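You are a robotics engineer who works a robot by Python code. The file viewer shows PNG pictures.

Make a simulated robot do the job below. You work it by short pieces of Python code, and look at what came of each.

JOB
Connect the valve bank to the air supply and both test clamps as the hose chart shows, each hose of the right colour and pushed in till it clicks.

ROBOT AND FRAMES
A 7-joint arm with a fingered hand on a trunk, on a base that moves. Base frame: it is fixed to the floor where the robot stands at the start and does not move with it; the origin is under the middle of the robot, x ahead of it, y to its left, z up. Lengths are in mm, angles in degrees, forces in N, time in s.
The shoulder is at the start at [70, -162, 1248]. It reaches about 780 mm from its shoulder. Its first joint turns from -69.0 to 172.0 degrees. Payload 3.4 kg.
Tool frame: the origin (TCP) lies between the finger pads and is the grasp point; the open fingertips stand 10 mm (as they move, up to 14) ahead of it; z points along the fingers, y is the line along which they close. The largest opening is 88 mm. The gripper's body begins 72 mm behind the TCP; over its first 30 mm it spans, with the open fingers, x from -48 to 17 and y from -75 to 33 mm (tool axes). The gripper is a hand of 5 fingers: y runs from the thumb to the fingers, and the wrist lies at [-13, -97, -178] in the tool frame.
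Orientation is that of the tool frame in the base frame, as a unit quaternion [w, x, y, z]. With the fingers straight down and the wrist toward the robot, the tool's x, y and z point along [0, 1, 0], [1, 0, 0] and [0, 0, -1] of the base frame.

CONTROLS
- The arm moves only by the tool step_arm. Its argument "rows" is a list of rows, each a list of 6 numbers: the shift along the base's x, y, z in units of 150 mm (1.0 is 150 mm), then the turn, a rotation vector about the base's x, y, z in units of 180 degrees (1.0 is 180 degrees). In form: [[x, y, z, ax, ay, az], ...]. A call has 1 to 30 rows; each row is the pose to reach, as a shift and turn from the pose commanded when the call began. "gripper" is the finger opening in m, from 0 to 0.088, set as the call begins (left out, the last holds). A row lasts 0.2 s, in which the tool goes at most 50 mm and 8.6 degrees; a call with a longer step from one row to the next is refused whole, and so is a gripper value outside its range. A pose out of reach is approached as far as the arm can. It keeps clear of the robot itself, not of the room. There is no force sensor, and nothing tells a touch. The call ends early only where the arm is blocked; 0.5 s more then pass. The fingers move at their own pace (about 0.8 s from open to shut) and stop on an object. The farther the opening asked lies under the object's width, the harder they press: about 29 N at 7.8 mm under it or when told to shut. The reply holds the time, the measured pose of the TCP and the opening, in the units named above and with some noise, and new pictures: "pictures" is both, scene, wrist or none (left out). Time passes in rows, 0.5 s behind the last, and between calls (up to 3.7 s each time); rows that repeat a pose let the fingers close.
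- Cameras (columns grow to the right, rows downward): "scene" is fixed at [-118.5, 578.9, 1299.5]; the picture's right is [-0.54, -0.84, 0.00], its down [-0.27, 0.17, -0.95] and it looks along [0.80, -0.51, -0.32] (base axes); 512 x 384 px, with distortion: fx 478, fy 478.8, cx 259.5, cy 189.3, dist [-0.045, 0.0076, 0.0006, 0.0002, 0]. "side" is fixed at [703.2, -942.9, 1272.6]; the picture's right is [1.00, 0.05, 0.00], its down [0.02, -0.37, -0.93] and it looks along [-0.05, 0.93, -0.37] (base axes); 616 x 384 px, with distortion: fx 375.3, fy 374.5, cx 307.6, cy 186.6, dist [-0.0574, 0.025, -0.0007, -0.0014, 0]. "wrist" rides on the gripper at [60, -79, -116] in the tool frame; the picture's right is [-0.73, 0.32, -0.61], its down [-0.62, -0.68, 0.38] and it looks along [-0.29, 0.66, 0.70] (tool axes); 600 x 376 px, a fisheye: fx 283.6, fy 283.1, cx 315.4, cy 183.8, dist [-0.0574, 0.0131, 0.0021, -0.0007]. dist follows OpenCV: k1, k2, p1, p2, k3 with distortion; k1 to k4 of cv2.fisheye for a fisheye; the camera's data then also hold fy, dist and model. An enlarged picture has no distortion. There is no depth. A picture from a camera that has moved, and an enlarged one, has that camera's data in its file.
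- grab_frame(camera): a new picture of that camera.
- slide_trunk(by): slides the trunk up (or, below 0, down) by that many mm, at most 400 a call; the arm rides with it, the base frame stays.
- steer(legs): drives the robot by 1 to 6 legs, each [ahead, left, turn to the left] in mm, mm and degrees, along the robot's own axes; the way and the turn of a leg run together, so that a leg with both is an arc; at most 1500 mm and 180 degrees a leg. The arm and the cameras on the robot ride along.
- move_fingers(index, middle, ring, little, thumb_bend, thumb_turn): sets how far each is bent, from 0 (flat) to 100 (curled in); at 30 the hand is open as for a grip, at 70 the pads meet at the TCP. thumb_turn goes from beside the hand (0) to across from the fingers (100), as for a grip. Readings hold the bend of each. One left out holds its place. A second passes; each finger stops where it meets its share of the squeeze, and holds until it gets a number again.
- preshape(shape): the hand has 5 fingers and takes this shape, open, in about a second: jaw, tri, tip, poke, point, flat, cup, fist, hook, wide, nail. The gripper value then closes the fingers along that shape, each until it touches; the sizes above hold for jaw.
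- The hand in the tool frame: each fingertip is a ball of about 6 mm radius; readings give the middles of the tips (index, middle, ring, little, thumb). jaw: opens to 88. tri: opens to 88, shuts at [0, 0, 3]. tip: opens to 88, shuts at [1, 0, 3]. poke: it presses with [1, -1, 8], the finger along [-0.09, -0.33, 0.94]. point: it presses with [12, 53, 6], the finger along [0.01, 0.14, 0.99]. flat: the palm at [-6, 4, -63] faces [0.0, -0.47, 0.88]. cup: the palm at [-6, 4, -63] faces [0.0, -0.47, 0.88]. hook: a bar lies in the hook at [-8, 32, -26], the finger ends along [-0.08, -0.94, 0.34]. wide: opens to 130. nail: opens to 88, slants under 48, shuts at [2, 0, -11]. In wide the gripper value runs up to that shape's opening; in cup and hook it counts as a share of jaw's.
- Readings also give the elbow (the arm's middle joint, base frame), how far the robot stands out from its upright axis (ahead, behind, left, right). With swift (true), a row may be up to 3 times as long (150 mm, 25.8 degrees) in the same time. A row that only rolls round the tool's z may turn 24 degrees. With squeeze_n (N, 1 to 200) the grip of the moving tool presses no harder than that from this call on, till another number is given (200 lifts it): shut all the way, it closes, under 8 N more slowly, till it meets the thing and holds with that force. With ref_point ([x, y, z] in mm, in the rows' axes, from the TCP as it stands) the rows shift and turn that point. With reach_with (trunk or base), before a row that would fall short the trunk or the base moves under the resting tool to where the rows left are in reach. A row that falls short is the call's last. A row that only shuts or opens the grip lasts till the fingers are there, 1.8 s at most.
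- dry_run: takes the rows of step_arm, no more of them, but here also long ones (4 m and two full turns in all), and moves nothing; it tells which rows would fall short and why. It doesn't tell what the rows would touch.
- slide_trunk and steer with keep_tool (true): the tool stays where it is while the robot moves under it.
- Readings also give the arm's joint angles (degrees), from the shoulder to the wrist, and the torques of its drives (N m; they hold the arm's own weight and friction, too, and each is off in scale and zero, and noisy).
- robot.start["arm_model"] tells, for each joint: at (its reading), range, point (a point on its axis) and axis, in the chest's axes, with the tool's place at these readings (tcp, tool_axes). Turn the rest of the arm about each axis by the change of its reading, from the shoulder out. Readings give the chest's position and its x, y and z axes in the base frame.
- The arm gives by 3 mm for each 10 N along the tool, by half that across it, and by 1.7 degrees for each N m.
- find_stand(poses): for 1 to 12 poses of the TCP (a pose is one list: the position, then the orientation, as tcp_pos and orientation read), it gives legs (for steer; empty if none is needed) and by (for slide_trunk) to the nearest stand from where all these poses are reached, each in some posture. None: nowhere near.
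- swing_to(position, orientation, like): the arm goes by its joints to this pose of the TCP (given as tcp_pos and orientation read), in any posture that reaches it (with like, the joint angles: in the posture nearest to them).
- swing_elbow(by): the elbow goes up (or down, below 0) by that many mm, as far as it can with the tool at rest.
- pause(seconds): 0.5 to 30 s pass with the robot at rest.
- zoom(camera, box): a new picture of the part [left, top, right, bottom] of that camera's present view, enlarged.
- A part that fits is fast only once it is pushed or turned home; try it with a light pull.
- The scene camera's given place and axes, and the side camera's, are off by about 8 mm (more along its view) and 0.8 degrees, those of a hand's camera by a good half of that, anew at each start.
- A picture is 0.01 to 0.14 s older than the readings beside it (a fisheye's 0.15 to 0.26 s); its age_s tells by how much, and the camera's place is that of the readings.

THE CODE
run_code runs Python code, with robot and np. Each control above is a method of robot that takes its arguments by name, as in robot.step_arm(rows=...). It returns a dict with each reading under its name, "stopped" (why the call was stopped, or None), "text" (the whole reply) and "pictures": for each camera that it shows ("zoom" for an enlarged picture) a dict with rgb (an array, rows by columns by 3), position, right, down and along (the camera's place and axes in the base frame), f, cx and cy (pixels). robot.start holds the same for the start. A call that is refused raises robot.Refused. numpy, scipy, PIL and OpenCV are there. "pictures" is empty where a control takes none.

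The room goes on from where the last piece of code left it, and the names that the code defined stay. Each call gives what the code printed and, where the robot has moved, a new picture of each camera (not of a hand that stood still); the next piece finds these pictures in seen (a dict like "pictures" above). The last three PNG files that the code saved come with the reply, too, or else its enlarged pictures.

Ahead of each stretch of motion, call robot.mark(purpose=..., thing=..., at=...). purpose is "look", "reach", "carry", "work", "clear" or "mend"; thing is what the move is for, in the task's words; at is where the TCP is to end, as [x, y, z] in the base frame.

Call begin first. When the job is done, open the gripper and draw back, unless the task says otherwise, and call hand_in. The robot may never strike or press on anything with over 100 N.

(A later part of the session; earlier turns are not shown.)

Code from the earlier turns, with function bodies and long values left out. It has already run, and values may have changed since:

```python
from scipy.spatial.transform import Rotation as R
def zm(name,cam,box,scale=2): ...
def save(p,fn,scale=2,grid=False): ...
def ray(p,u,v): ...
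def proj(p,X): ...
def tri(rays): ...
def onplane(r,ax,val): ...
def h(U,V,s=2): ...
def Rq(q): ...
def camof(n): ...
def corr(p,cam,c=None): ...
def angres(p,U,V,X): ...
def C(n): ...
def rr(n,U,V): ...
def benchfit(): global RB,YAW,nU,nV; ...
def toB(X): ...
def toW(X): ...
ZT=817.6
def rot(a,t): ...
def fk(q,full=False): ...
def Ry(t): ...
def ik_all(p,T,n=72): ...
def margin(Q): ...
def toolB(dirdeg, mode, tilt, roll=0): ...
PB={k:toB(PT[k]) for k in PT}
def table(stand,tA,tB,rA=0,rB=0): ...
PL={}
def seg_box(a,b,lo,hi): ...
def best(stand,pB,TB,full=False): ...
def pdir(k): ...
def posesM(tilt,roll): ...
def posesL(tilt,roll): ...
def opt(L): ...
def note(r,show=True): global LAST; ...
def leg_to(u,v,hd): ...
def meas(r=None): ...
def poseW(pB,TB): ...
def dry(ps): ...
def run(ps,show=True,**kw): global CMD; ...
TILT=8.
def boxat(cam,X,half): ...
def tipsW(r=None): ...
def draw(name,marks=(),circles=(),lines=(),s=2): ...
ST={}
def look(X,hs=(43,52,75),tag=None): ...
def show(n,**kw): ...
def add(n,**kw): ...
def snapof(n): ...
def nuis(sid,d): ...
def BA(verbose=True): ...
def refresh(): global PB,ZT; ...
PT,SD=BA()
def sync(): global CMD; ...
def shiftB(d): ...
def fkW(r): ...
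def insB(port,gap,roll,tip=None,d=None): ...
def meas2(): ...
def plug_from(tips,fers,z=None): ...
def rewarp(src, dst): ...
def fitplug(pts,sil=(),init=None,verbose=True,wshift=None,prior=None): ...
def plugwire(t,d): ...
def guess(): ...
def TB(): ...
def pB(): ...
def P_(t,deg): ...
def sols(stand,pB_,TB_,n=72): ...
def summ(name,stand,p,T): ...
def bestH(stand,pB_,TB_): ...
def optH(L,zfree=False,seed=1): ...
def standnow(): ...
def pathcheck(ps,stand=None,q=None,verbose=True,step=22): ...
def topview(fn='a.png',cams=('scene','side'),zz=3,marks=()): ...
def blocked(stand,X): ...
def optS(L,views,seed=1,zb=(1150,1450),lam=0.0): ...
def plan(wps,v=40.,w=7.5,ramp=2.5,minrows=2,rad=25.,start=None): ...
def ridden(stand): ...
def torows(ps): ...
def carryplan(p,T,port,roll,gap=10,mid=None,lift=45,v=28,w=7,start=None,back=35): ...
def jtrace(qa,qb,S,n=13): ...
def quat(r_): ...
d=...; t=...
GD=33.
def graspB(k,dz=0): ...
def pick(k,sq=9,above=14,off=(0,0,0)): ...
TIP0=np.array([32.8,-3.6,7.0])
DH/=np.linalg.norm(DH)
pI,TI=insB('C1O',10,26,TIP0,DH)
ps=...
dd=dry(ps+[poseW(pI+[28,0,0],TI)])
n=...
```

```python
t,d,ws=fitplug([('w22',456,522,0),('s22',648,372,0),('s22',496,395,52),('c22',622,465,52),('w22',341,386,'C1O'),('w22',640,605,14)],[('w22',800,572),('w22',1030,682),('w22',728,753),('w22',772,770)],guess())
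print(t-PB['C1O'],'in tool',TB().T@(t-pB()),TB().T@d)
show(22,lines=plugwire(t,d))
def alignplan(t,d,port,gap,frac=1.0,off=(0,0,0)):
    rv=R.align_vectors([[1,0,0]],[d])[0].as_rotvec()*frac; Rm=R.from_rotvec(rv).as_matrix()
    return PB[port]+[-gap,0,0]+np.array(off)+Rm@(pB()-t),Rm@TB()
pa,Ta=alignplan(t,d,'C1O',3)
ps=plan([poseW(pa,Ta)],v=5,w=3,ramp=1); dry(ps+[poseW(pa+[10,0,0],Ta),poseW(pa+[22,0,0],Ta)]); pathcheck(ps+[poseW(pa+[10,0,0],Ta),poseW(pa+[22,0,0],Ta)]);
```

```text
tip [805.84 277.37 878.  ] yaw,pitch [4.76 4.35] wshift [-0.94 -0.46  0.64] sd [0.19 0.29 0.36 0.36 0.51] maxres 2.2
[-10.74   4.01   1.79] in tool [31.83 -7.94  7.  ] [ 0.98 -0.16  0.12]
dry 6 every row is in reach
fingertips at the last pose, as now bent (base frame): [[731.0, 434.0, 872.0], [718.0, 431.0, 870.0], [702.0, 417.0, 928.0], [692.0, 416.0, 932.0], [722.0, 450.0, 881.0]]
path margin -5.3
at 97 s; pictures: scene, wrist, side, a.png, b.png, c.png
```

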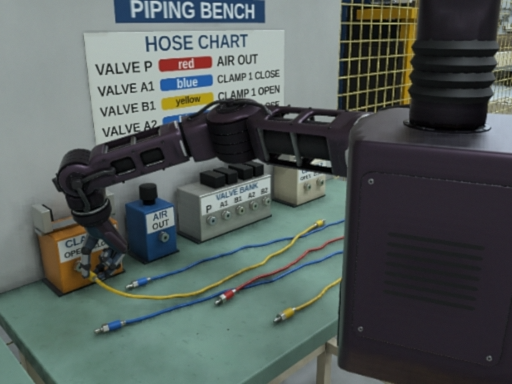

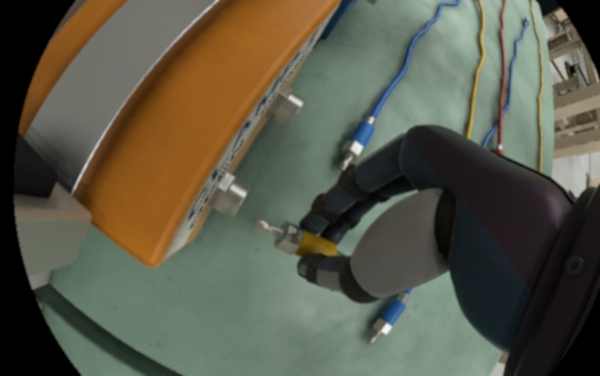

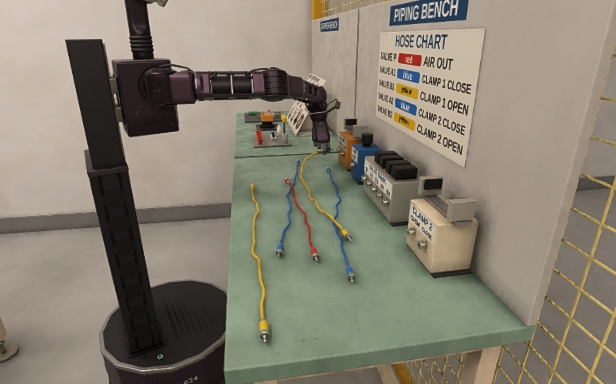

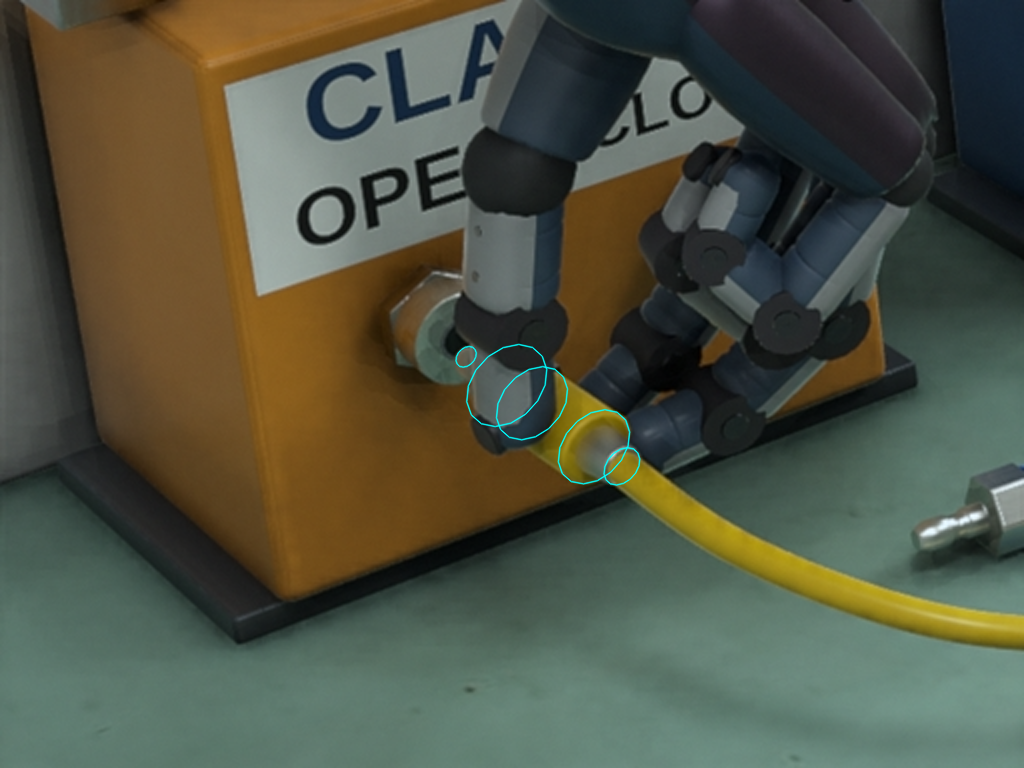

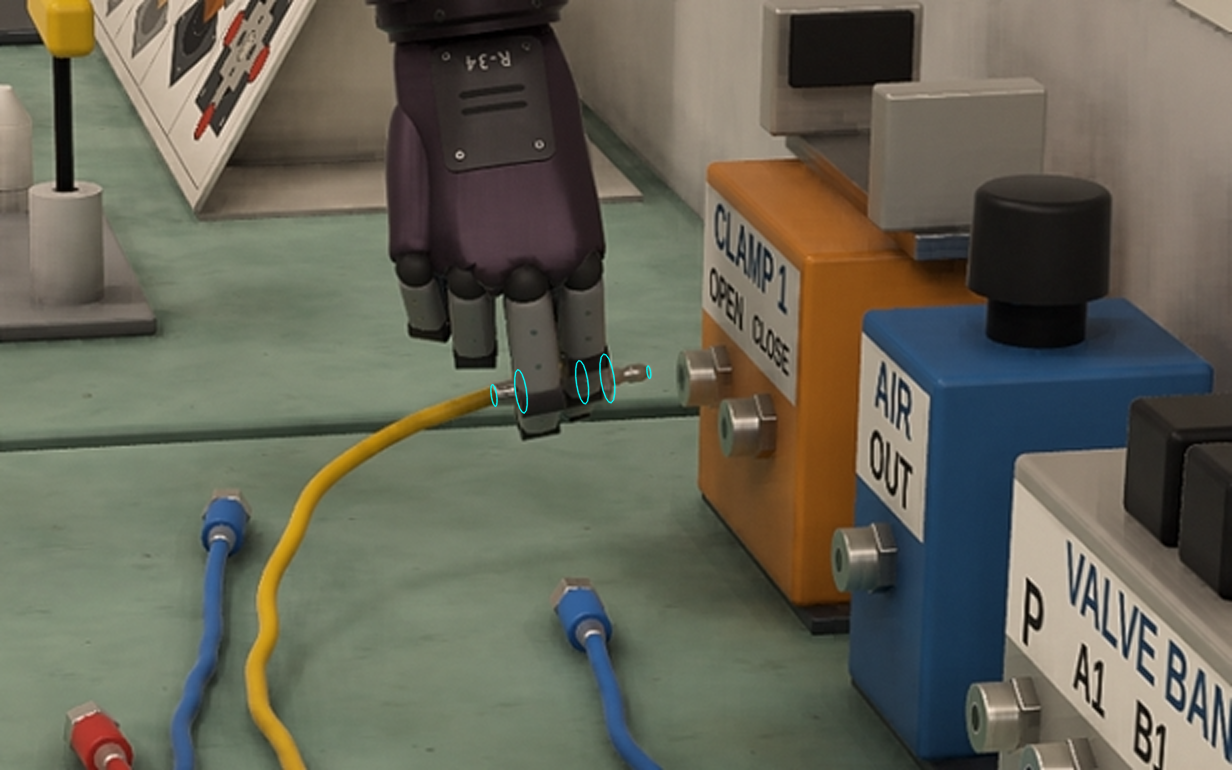

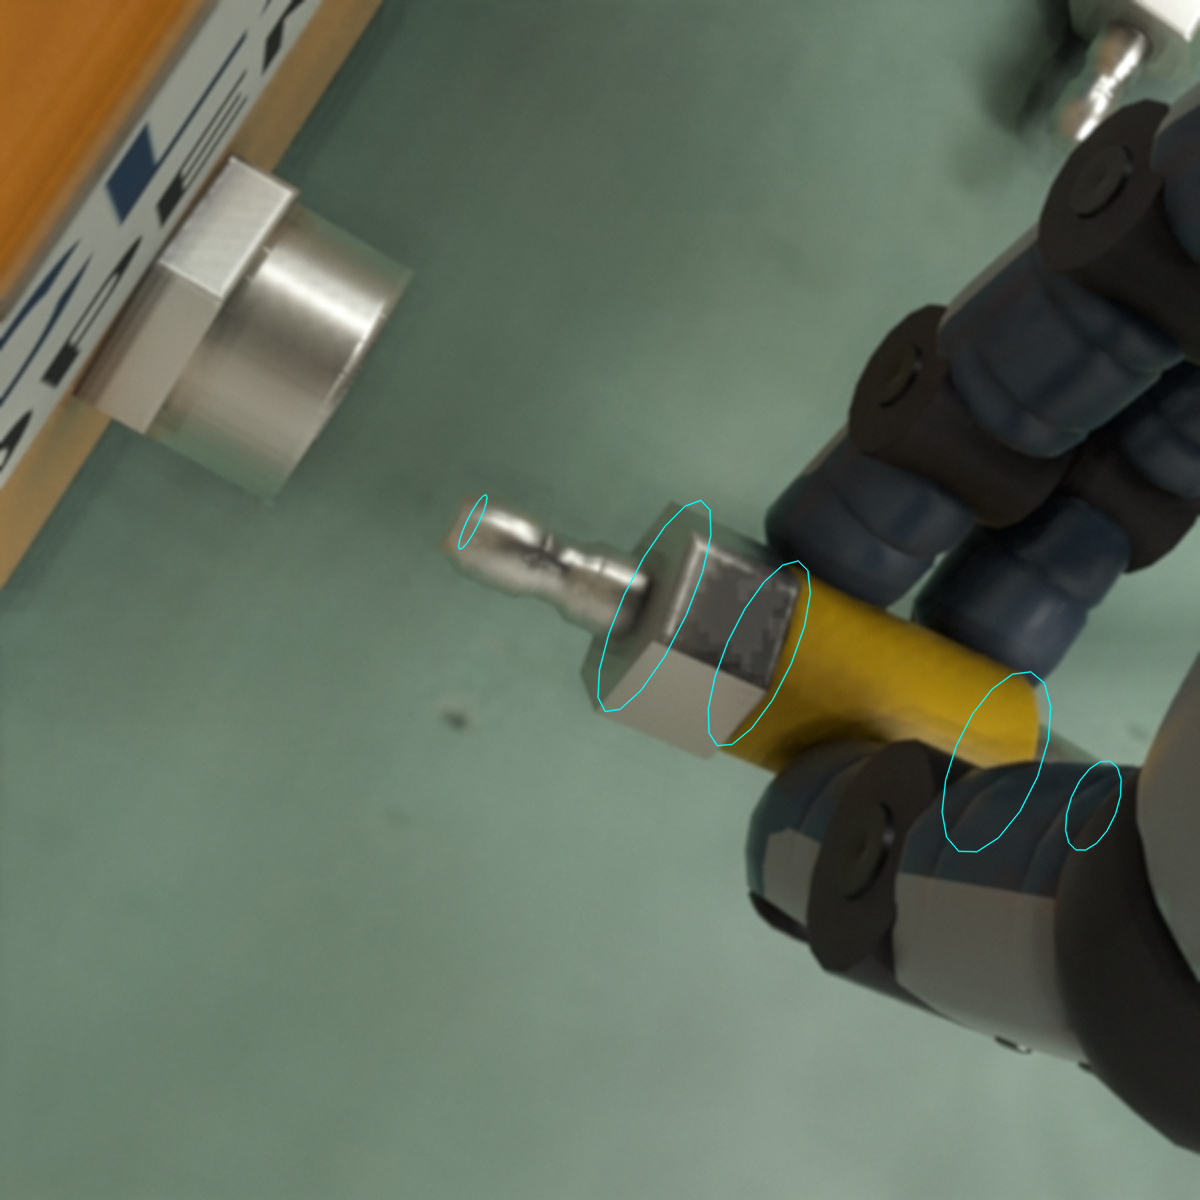

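```python
pa,Ta=alignplan(t,d,'C1O',2.5)
ps=plan([poseW(pa,Ta)],v=5,w=3,ramp=1)
r=run(ps); print(r['fingertips'])
n=look(PT['C1O']-nU*18,hs=(43,52,65)); show(n,marks=[PT['C1O']]); print(n)
```

```text
t 98.1 stopped None tcpB [779.63 269.91 877.1 ] w 6.4 q [92.1, 14.7, -118.3, 42.6, -75.7, 81.9, -31.5]
  err pos [-1.18  0.41 -0.77] rot [-0.06  0.2   0.12]
[[6.5, 7.2, 3.9], [-6.6, 9.7, 3.2], [-20.9, -3.3, -54.9], [-31.9, -5.6, -59.2], [-0.9, -12.2, 2.5]]
23
at 99 s; pictures: scene, wrist, side, a.png, b.png, c.png
```

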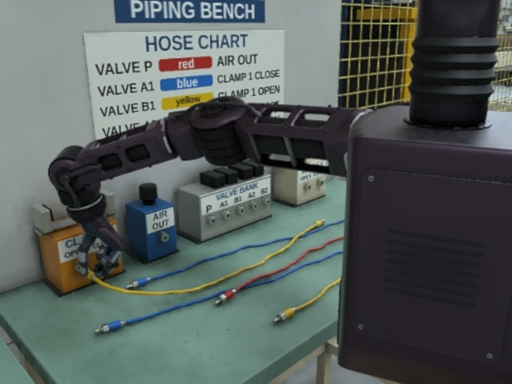

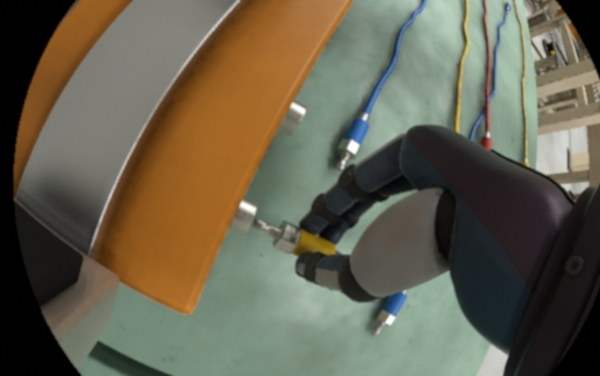

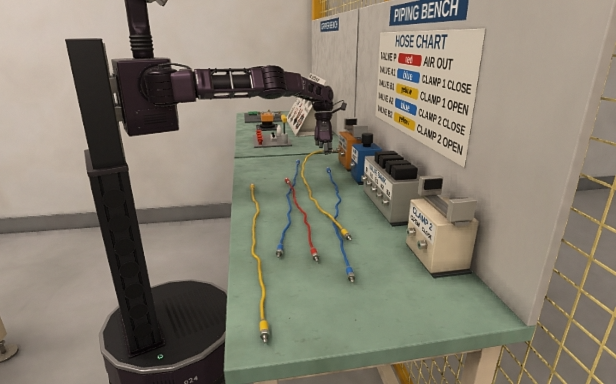

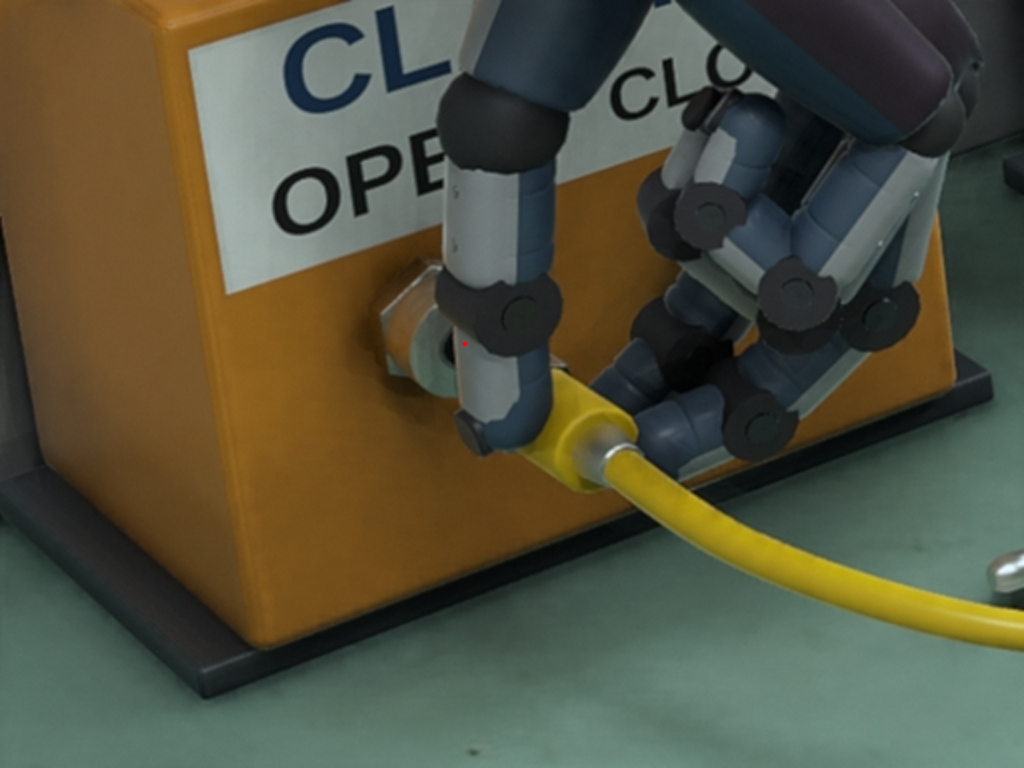

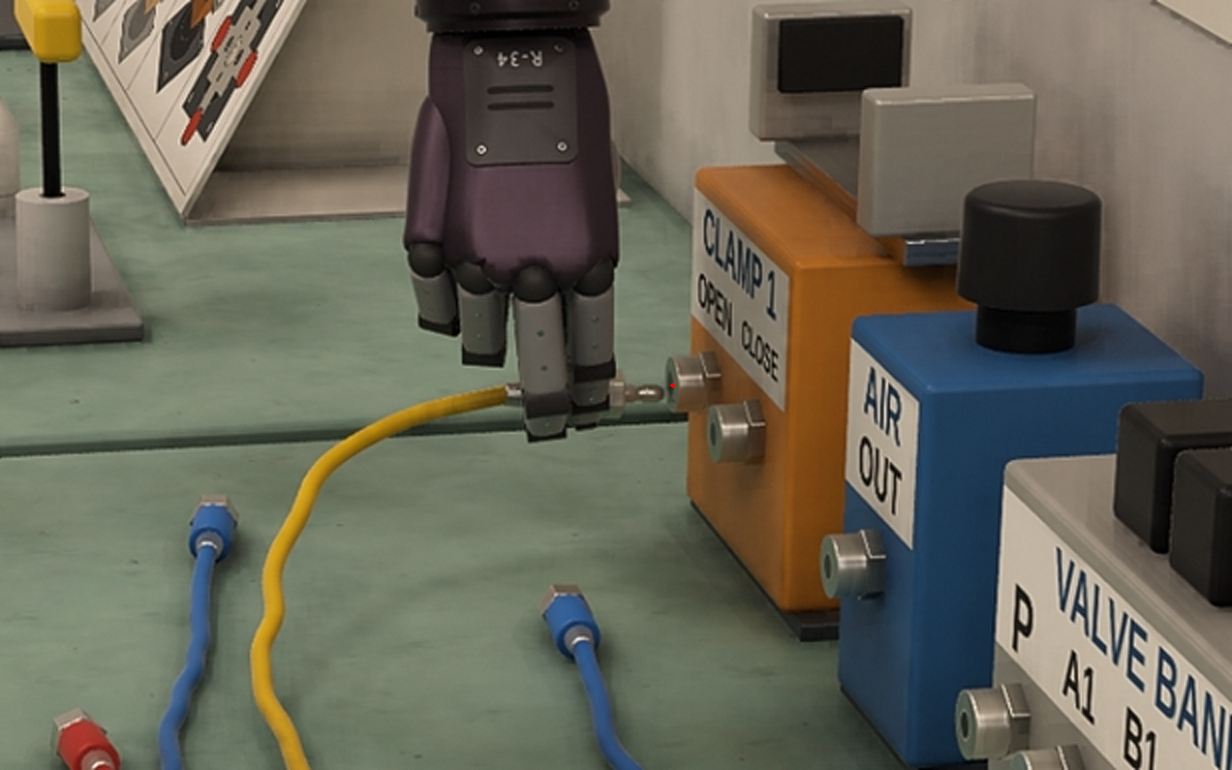

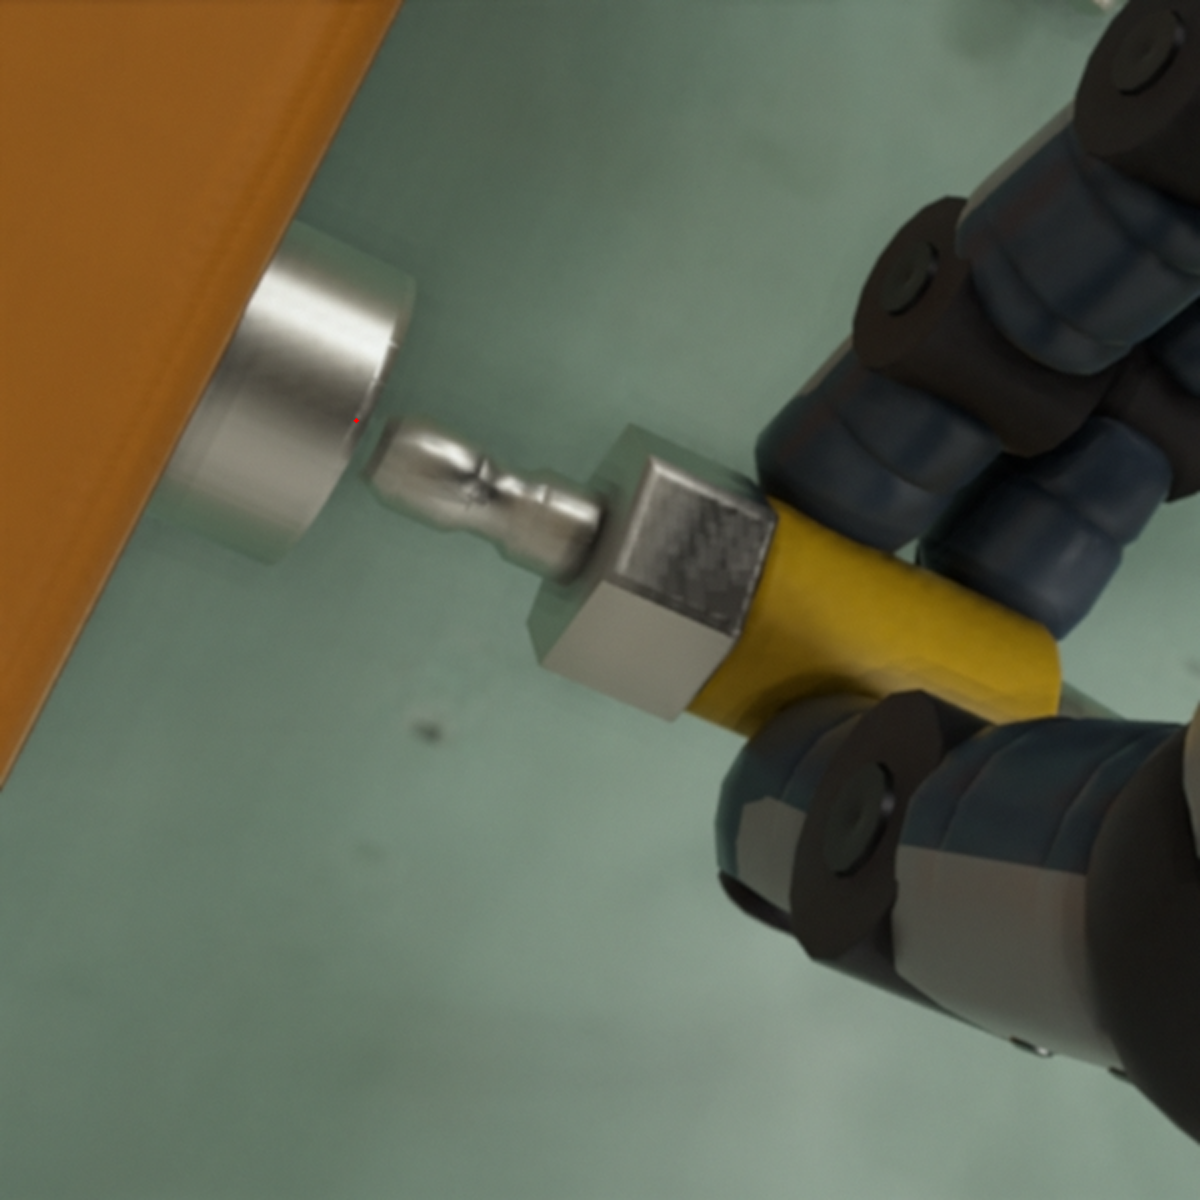

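```python
t,d,ws=fitplug([('w23',382,450,0),('s23',663,393,0),('s23',506,393,52),('c23',621,466,52),('w23',345,421,'C1O'),('w23',590,540,14)],[('w23',778,502),('w23',1050,630),('w23',692,713),('w23',745,735)],guess())
print(t-PB['C1O'],'in tool',TB().T@(t-pB()),TB().T@d)
pa,Ta=alignplan(t,d,'C1O',1.5,frac=0.5)
ps=[poseW(pa,Ta),poseW(pa+[0.5,0,0],Ta),poseW(pa+[3,0,0],Ta),poseW(pa+[6,0,0],Ta),poseW(pa+[8.5,0,0],Ta)]
dd=dry(ps+[poseW(pa+[20,0,0],Ta)])
if 'every row' in dd['text'] and np.linalg.norm((t-PB['C1O'])[1:])<3.5:
    r=run(ps); print(r['fingertips'],r['joint torques'])
    n=look(PT['C1O']-nU*15,hs=(43,52,65)); show(n,marks=[PT['C1O']]); print(n)
```

```text
tip [813.81 273.79 873.56] yaw,pitch [ 0.08 -2.62] wshift [-0.13 -0.21  1.56] sd [0.19 0.29 0.36 0.36 0.5 ] maxres 1.2
[-2.78  0.43 -2.64] in tool [31.37 -7.14  9.53] [ 0.98 -0.14  0.16]
dry 6 every row is in reach
fingertips at the last pose, as now bent (base frame): [[731.0, 433.0, 874.0], [718.0, 430.0, 872.0], [700.0, 417.0, 930.0], [690.0, 416.0, 933.0], [722.0, 451.0, 883.0]]
t 100.2 stopped None tcpB [788.76 268.59 879.3 ] w 6.1 q [91.8, 14.1, -118.3, 40.2, -76.3, 81.5, -32.8]
  err pos [-1.74 -0.52 -0.46] rot [-0.21  0.24  0.11]
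[[6.5, 7.2, 3.9], [-6.6, 9.7, 3.2], [-20.9, -3.3, -54.9], [-31.9, -5.6, -59.2], [-1.0, -12.4, 2.9]] [17.94, 0.14, 3.46, -2.09, -0.69, -0.68, 0.16]
24
at 100 s; pictures: scene, wrist, side, a.png, b.png, c.png
```

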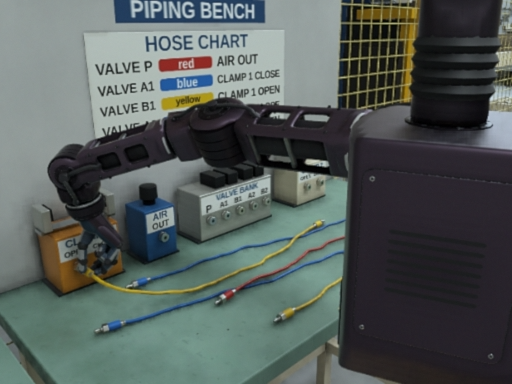

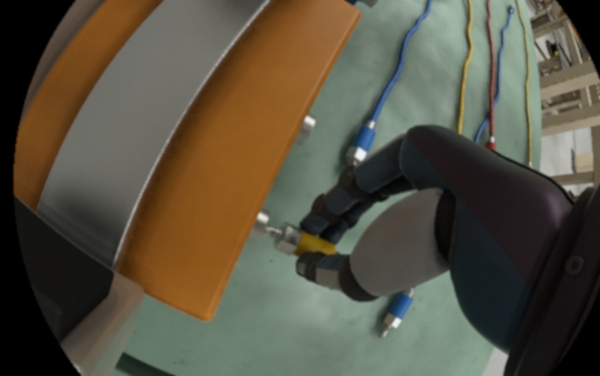

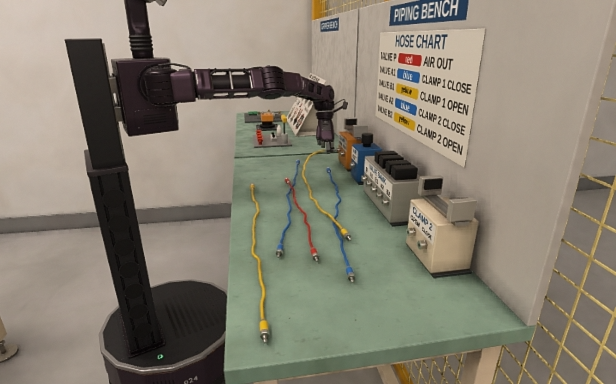

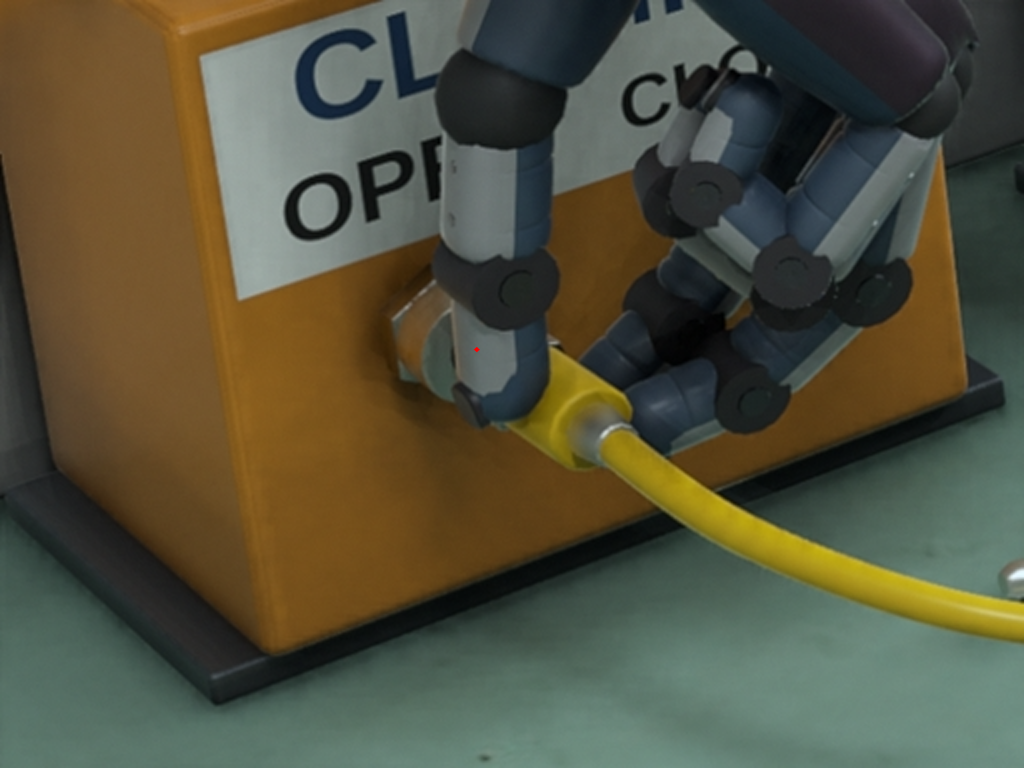

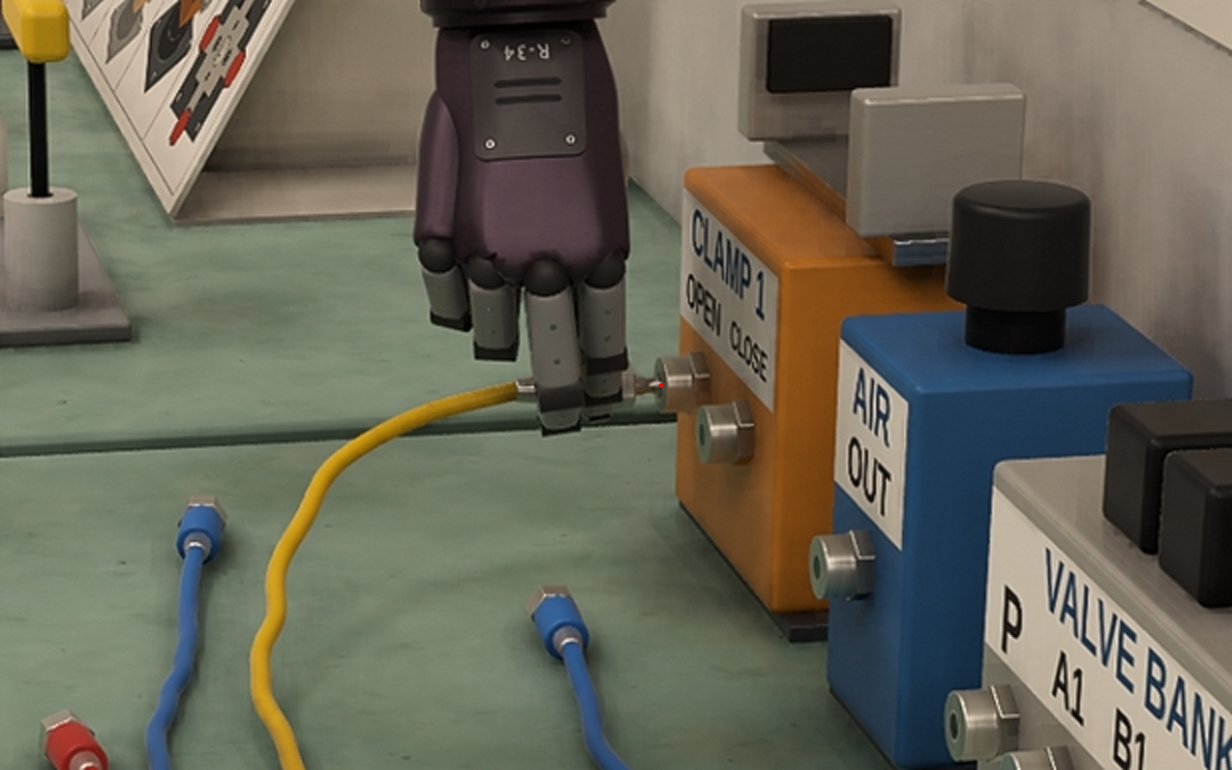

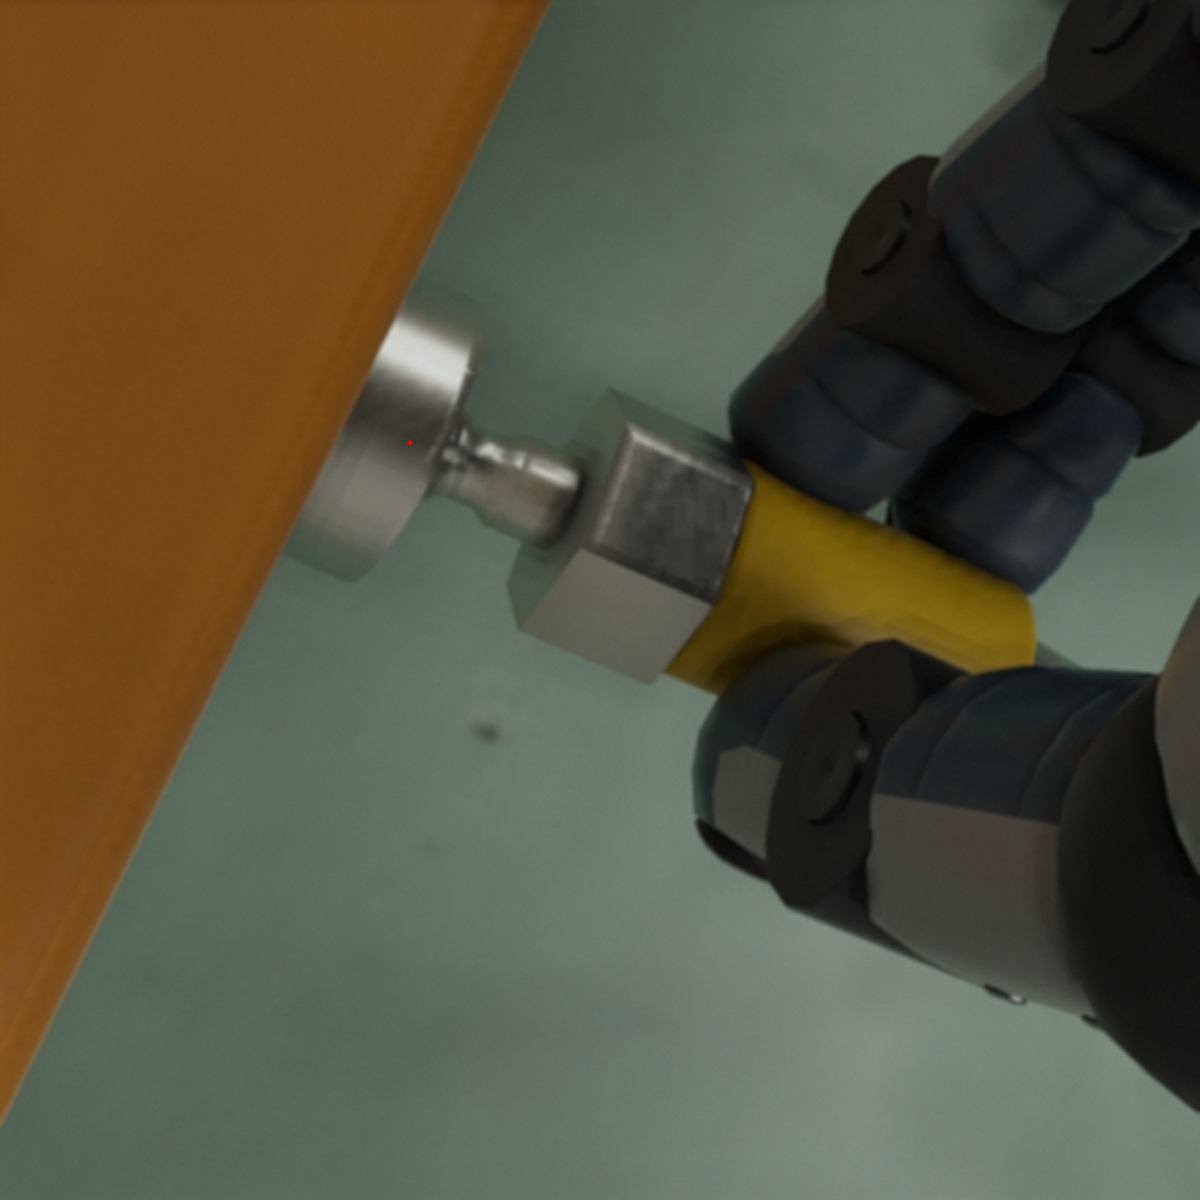

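```python
robot.mark(purpose='work',thing='push the yellow plug home in Clamp 1 OPEN',at=[float(x) for x in toW(pB()+[10,0,0])])
ps=[shiftB([x,0,0]) for x in (2.5,5,7.5,9.5,10.5)]
r=run(ps); print(r['fingertips'],r['joint torques'])
n=look(PT['C1O']-nU*15,hs=(43,52,65)); show(n,marks=[PT['C1O']]); print(n)
```

```text
t 101.5 stopped None tcpB [797.81 266.46 881.6 ] w 2.2 q [90.6, 10.6, -120.9, 31.0, -72.7, 82.1, -38.5]
  err pos [-3.19 -2.64  1.84] rot [-0.18  0.37  0.02]
[[7.1, 3.2, 2.8], [-7.7, 5.1, 2.1], [-20.5, -4.9, -52.5], [-30.9, -6.1, -56.8], [-3.9, -3.5, 0.2]] [18.75, -0.65, 3.02, -2.7, -0.69, -1.85, 0.2]
25
at 102 s; pictures: scene, wrist, side, a.png, b.png, c.png
```

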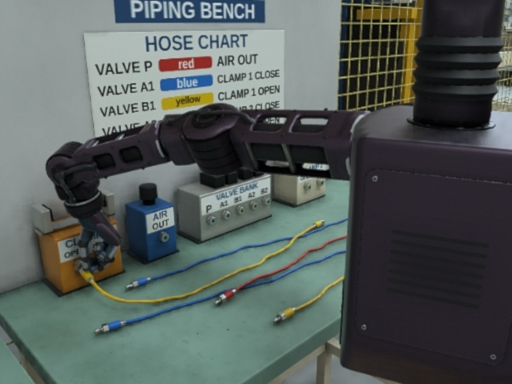

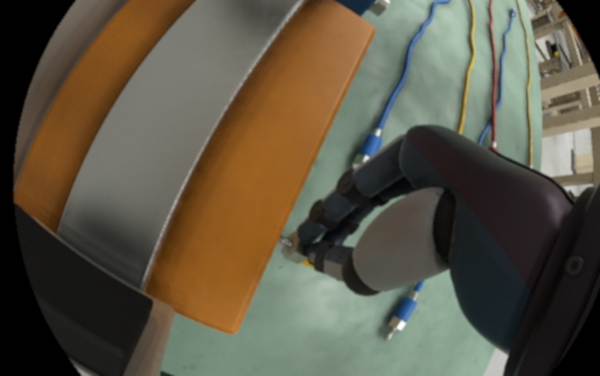

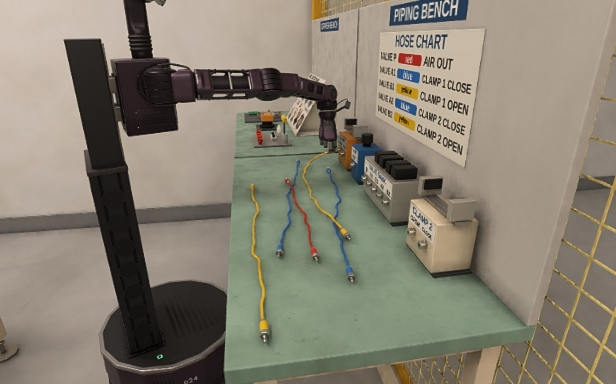

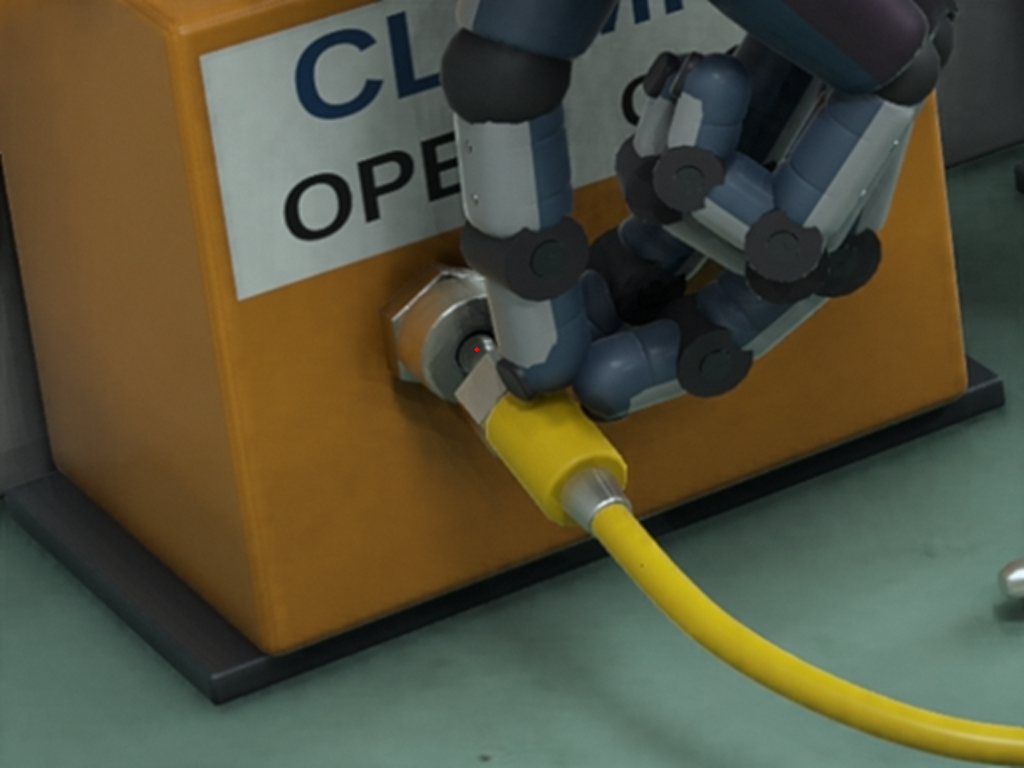

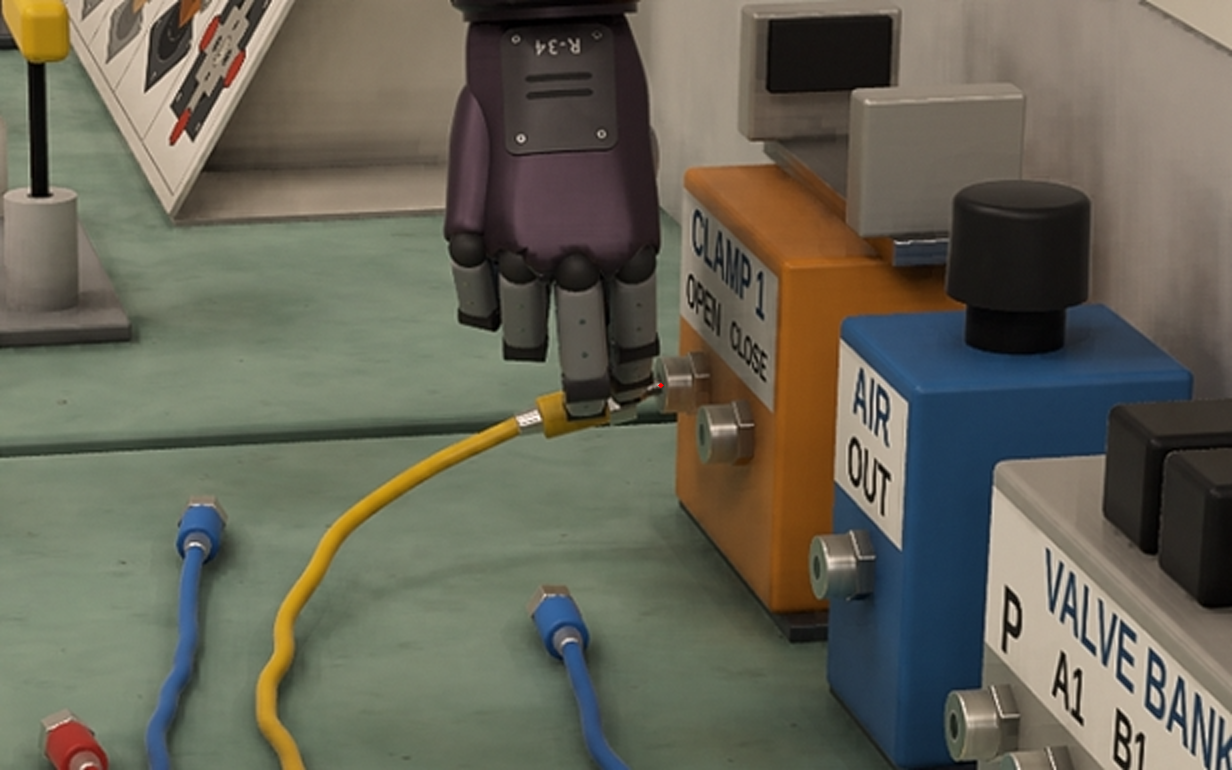

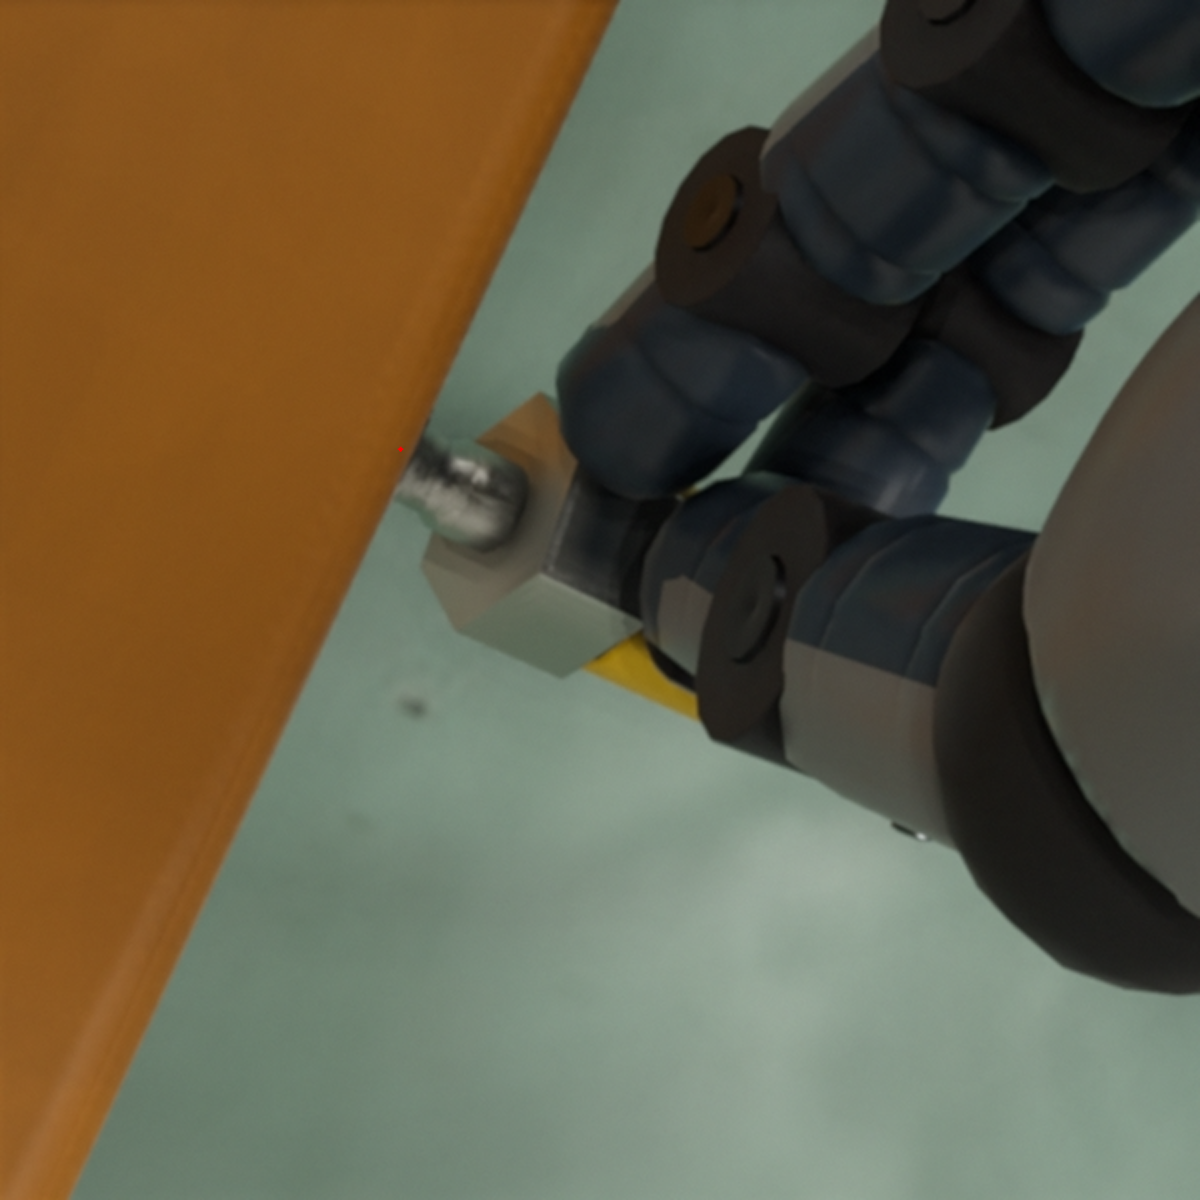

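```python
for k in (22,23,24,25): print(k,ST[k]['joint torques'],ST[k]['joint angles'])
robot.mark(purpose='mend',thing='yellow plug half way in Clamp 1 OPEN, let go to grip anew',at=[float(x) for x in toW(pB()+[-4,0,2])])
r=run([shiftB([-2,-1,1.5]),shiftB([-4,-1.5,2.5]),shiftB([-4,-1.5,2.5])],gripper=0.026); print(r['fingertips'],r['joint torques'])
n=look(PT['C1O']-nU*22,hs=(43,52,65)); show(n,marks=[PT['C1O']]); print(n)
```

```text
22 [17.12, 0.04, 4.58, -0.39, -0.18, -0.01, 0.06] [90.9, 21.0, -108.9, 56.4, -89.9, 81.9, -25.4]
23 [17.74, 0.22, 3.78, -1.22, -0.22, -0.09, 0.07] [92.1, 14.7, -118.3, 42.6, -75.7, 81.9, -31.5]
24 [17.94, 0.14, 3.46, -2.09, -0.69, -0.68, 0.16] [91.8, 14.1, -118.3, 40.2, -76.3, 81.5, -32.8]
25 [18.75, -0.65, 3.02, -2.7, -0.69, -1.85, 0.2] [90.6, 10.6, -120.9, 31.0, -72.7, 82.1, -38.5]
t 102.6 stopped None tcpB [796.58 268.27 881.2 ] w 25.0 q [91.9, 12.1, -121.2, 35.3, -73.0, 81.3, -36.0]
  err pos [-0.42  0.67 -1.06] rot [-0.1   0.1   0.09]
[[8.2, 18.8, 4.1], [-6.9, 19.3, 3.2], [-21.5, -5.3, -46.5], [-31.1, -6.5, -53.2], [0.1, -19.7, 3.0]] [17.07, 0.07, 3.14, -1.67, -0.17, -0.01, -0.01]
26
at 103 s; pictures: scene, wrist, side, a.png, b.png, c.png
```

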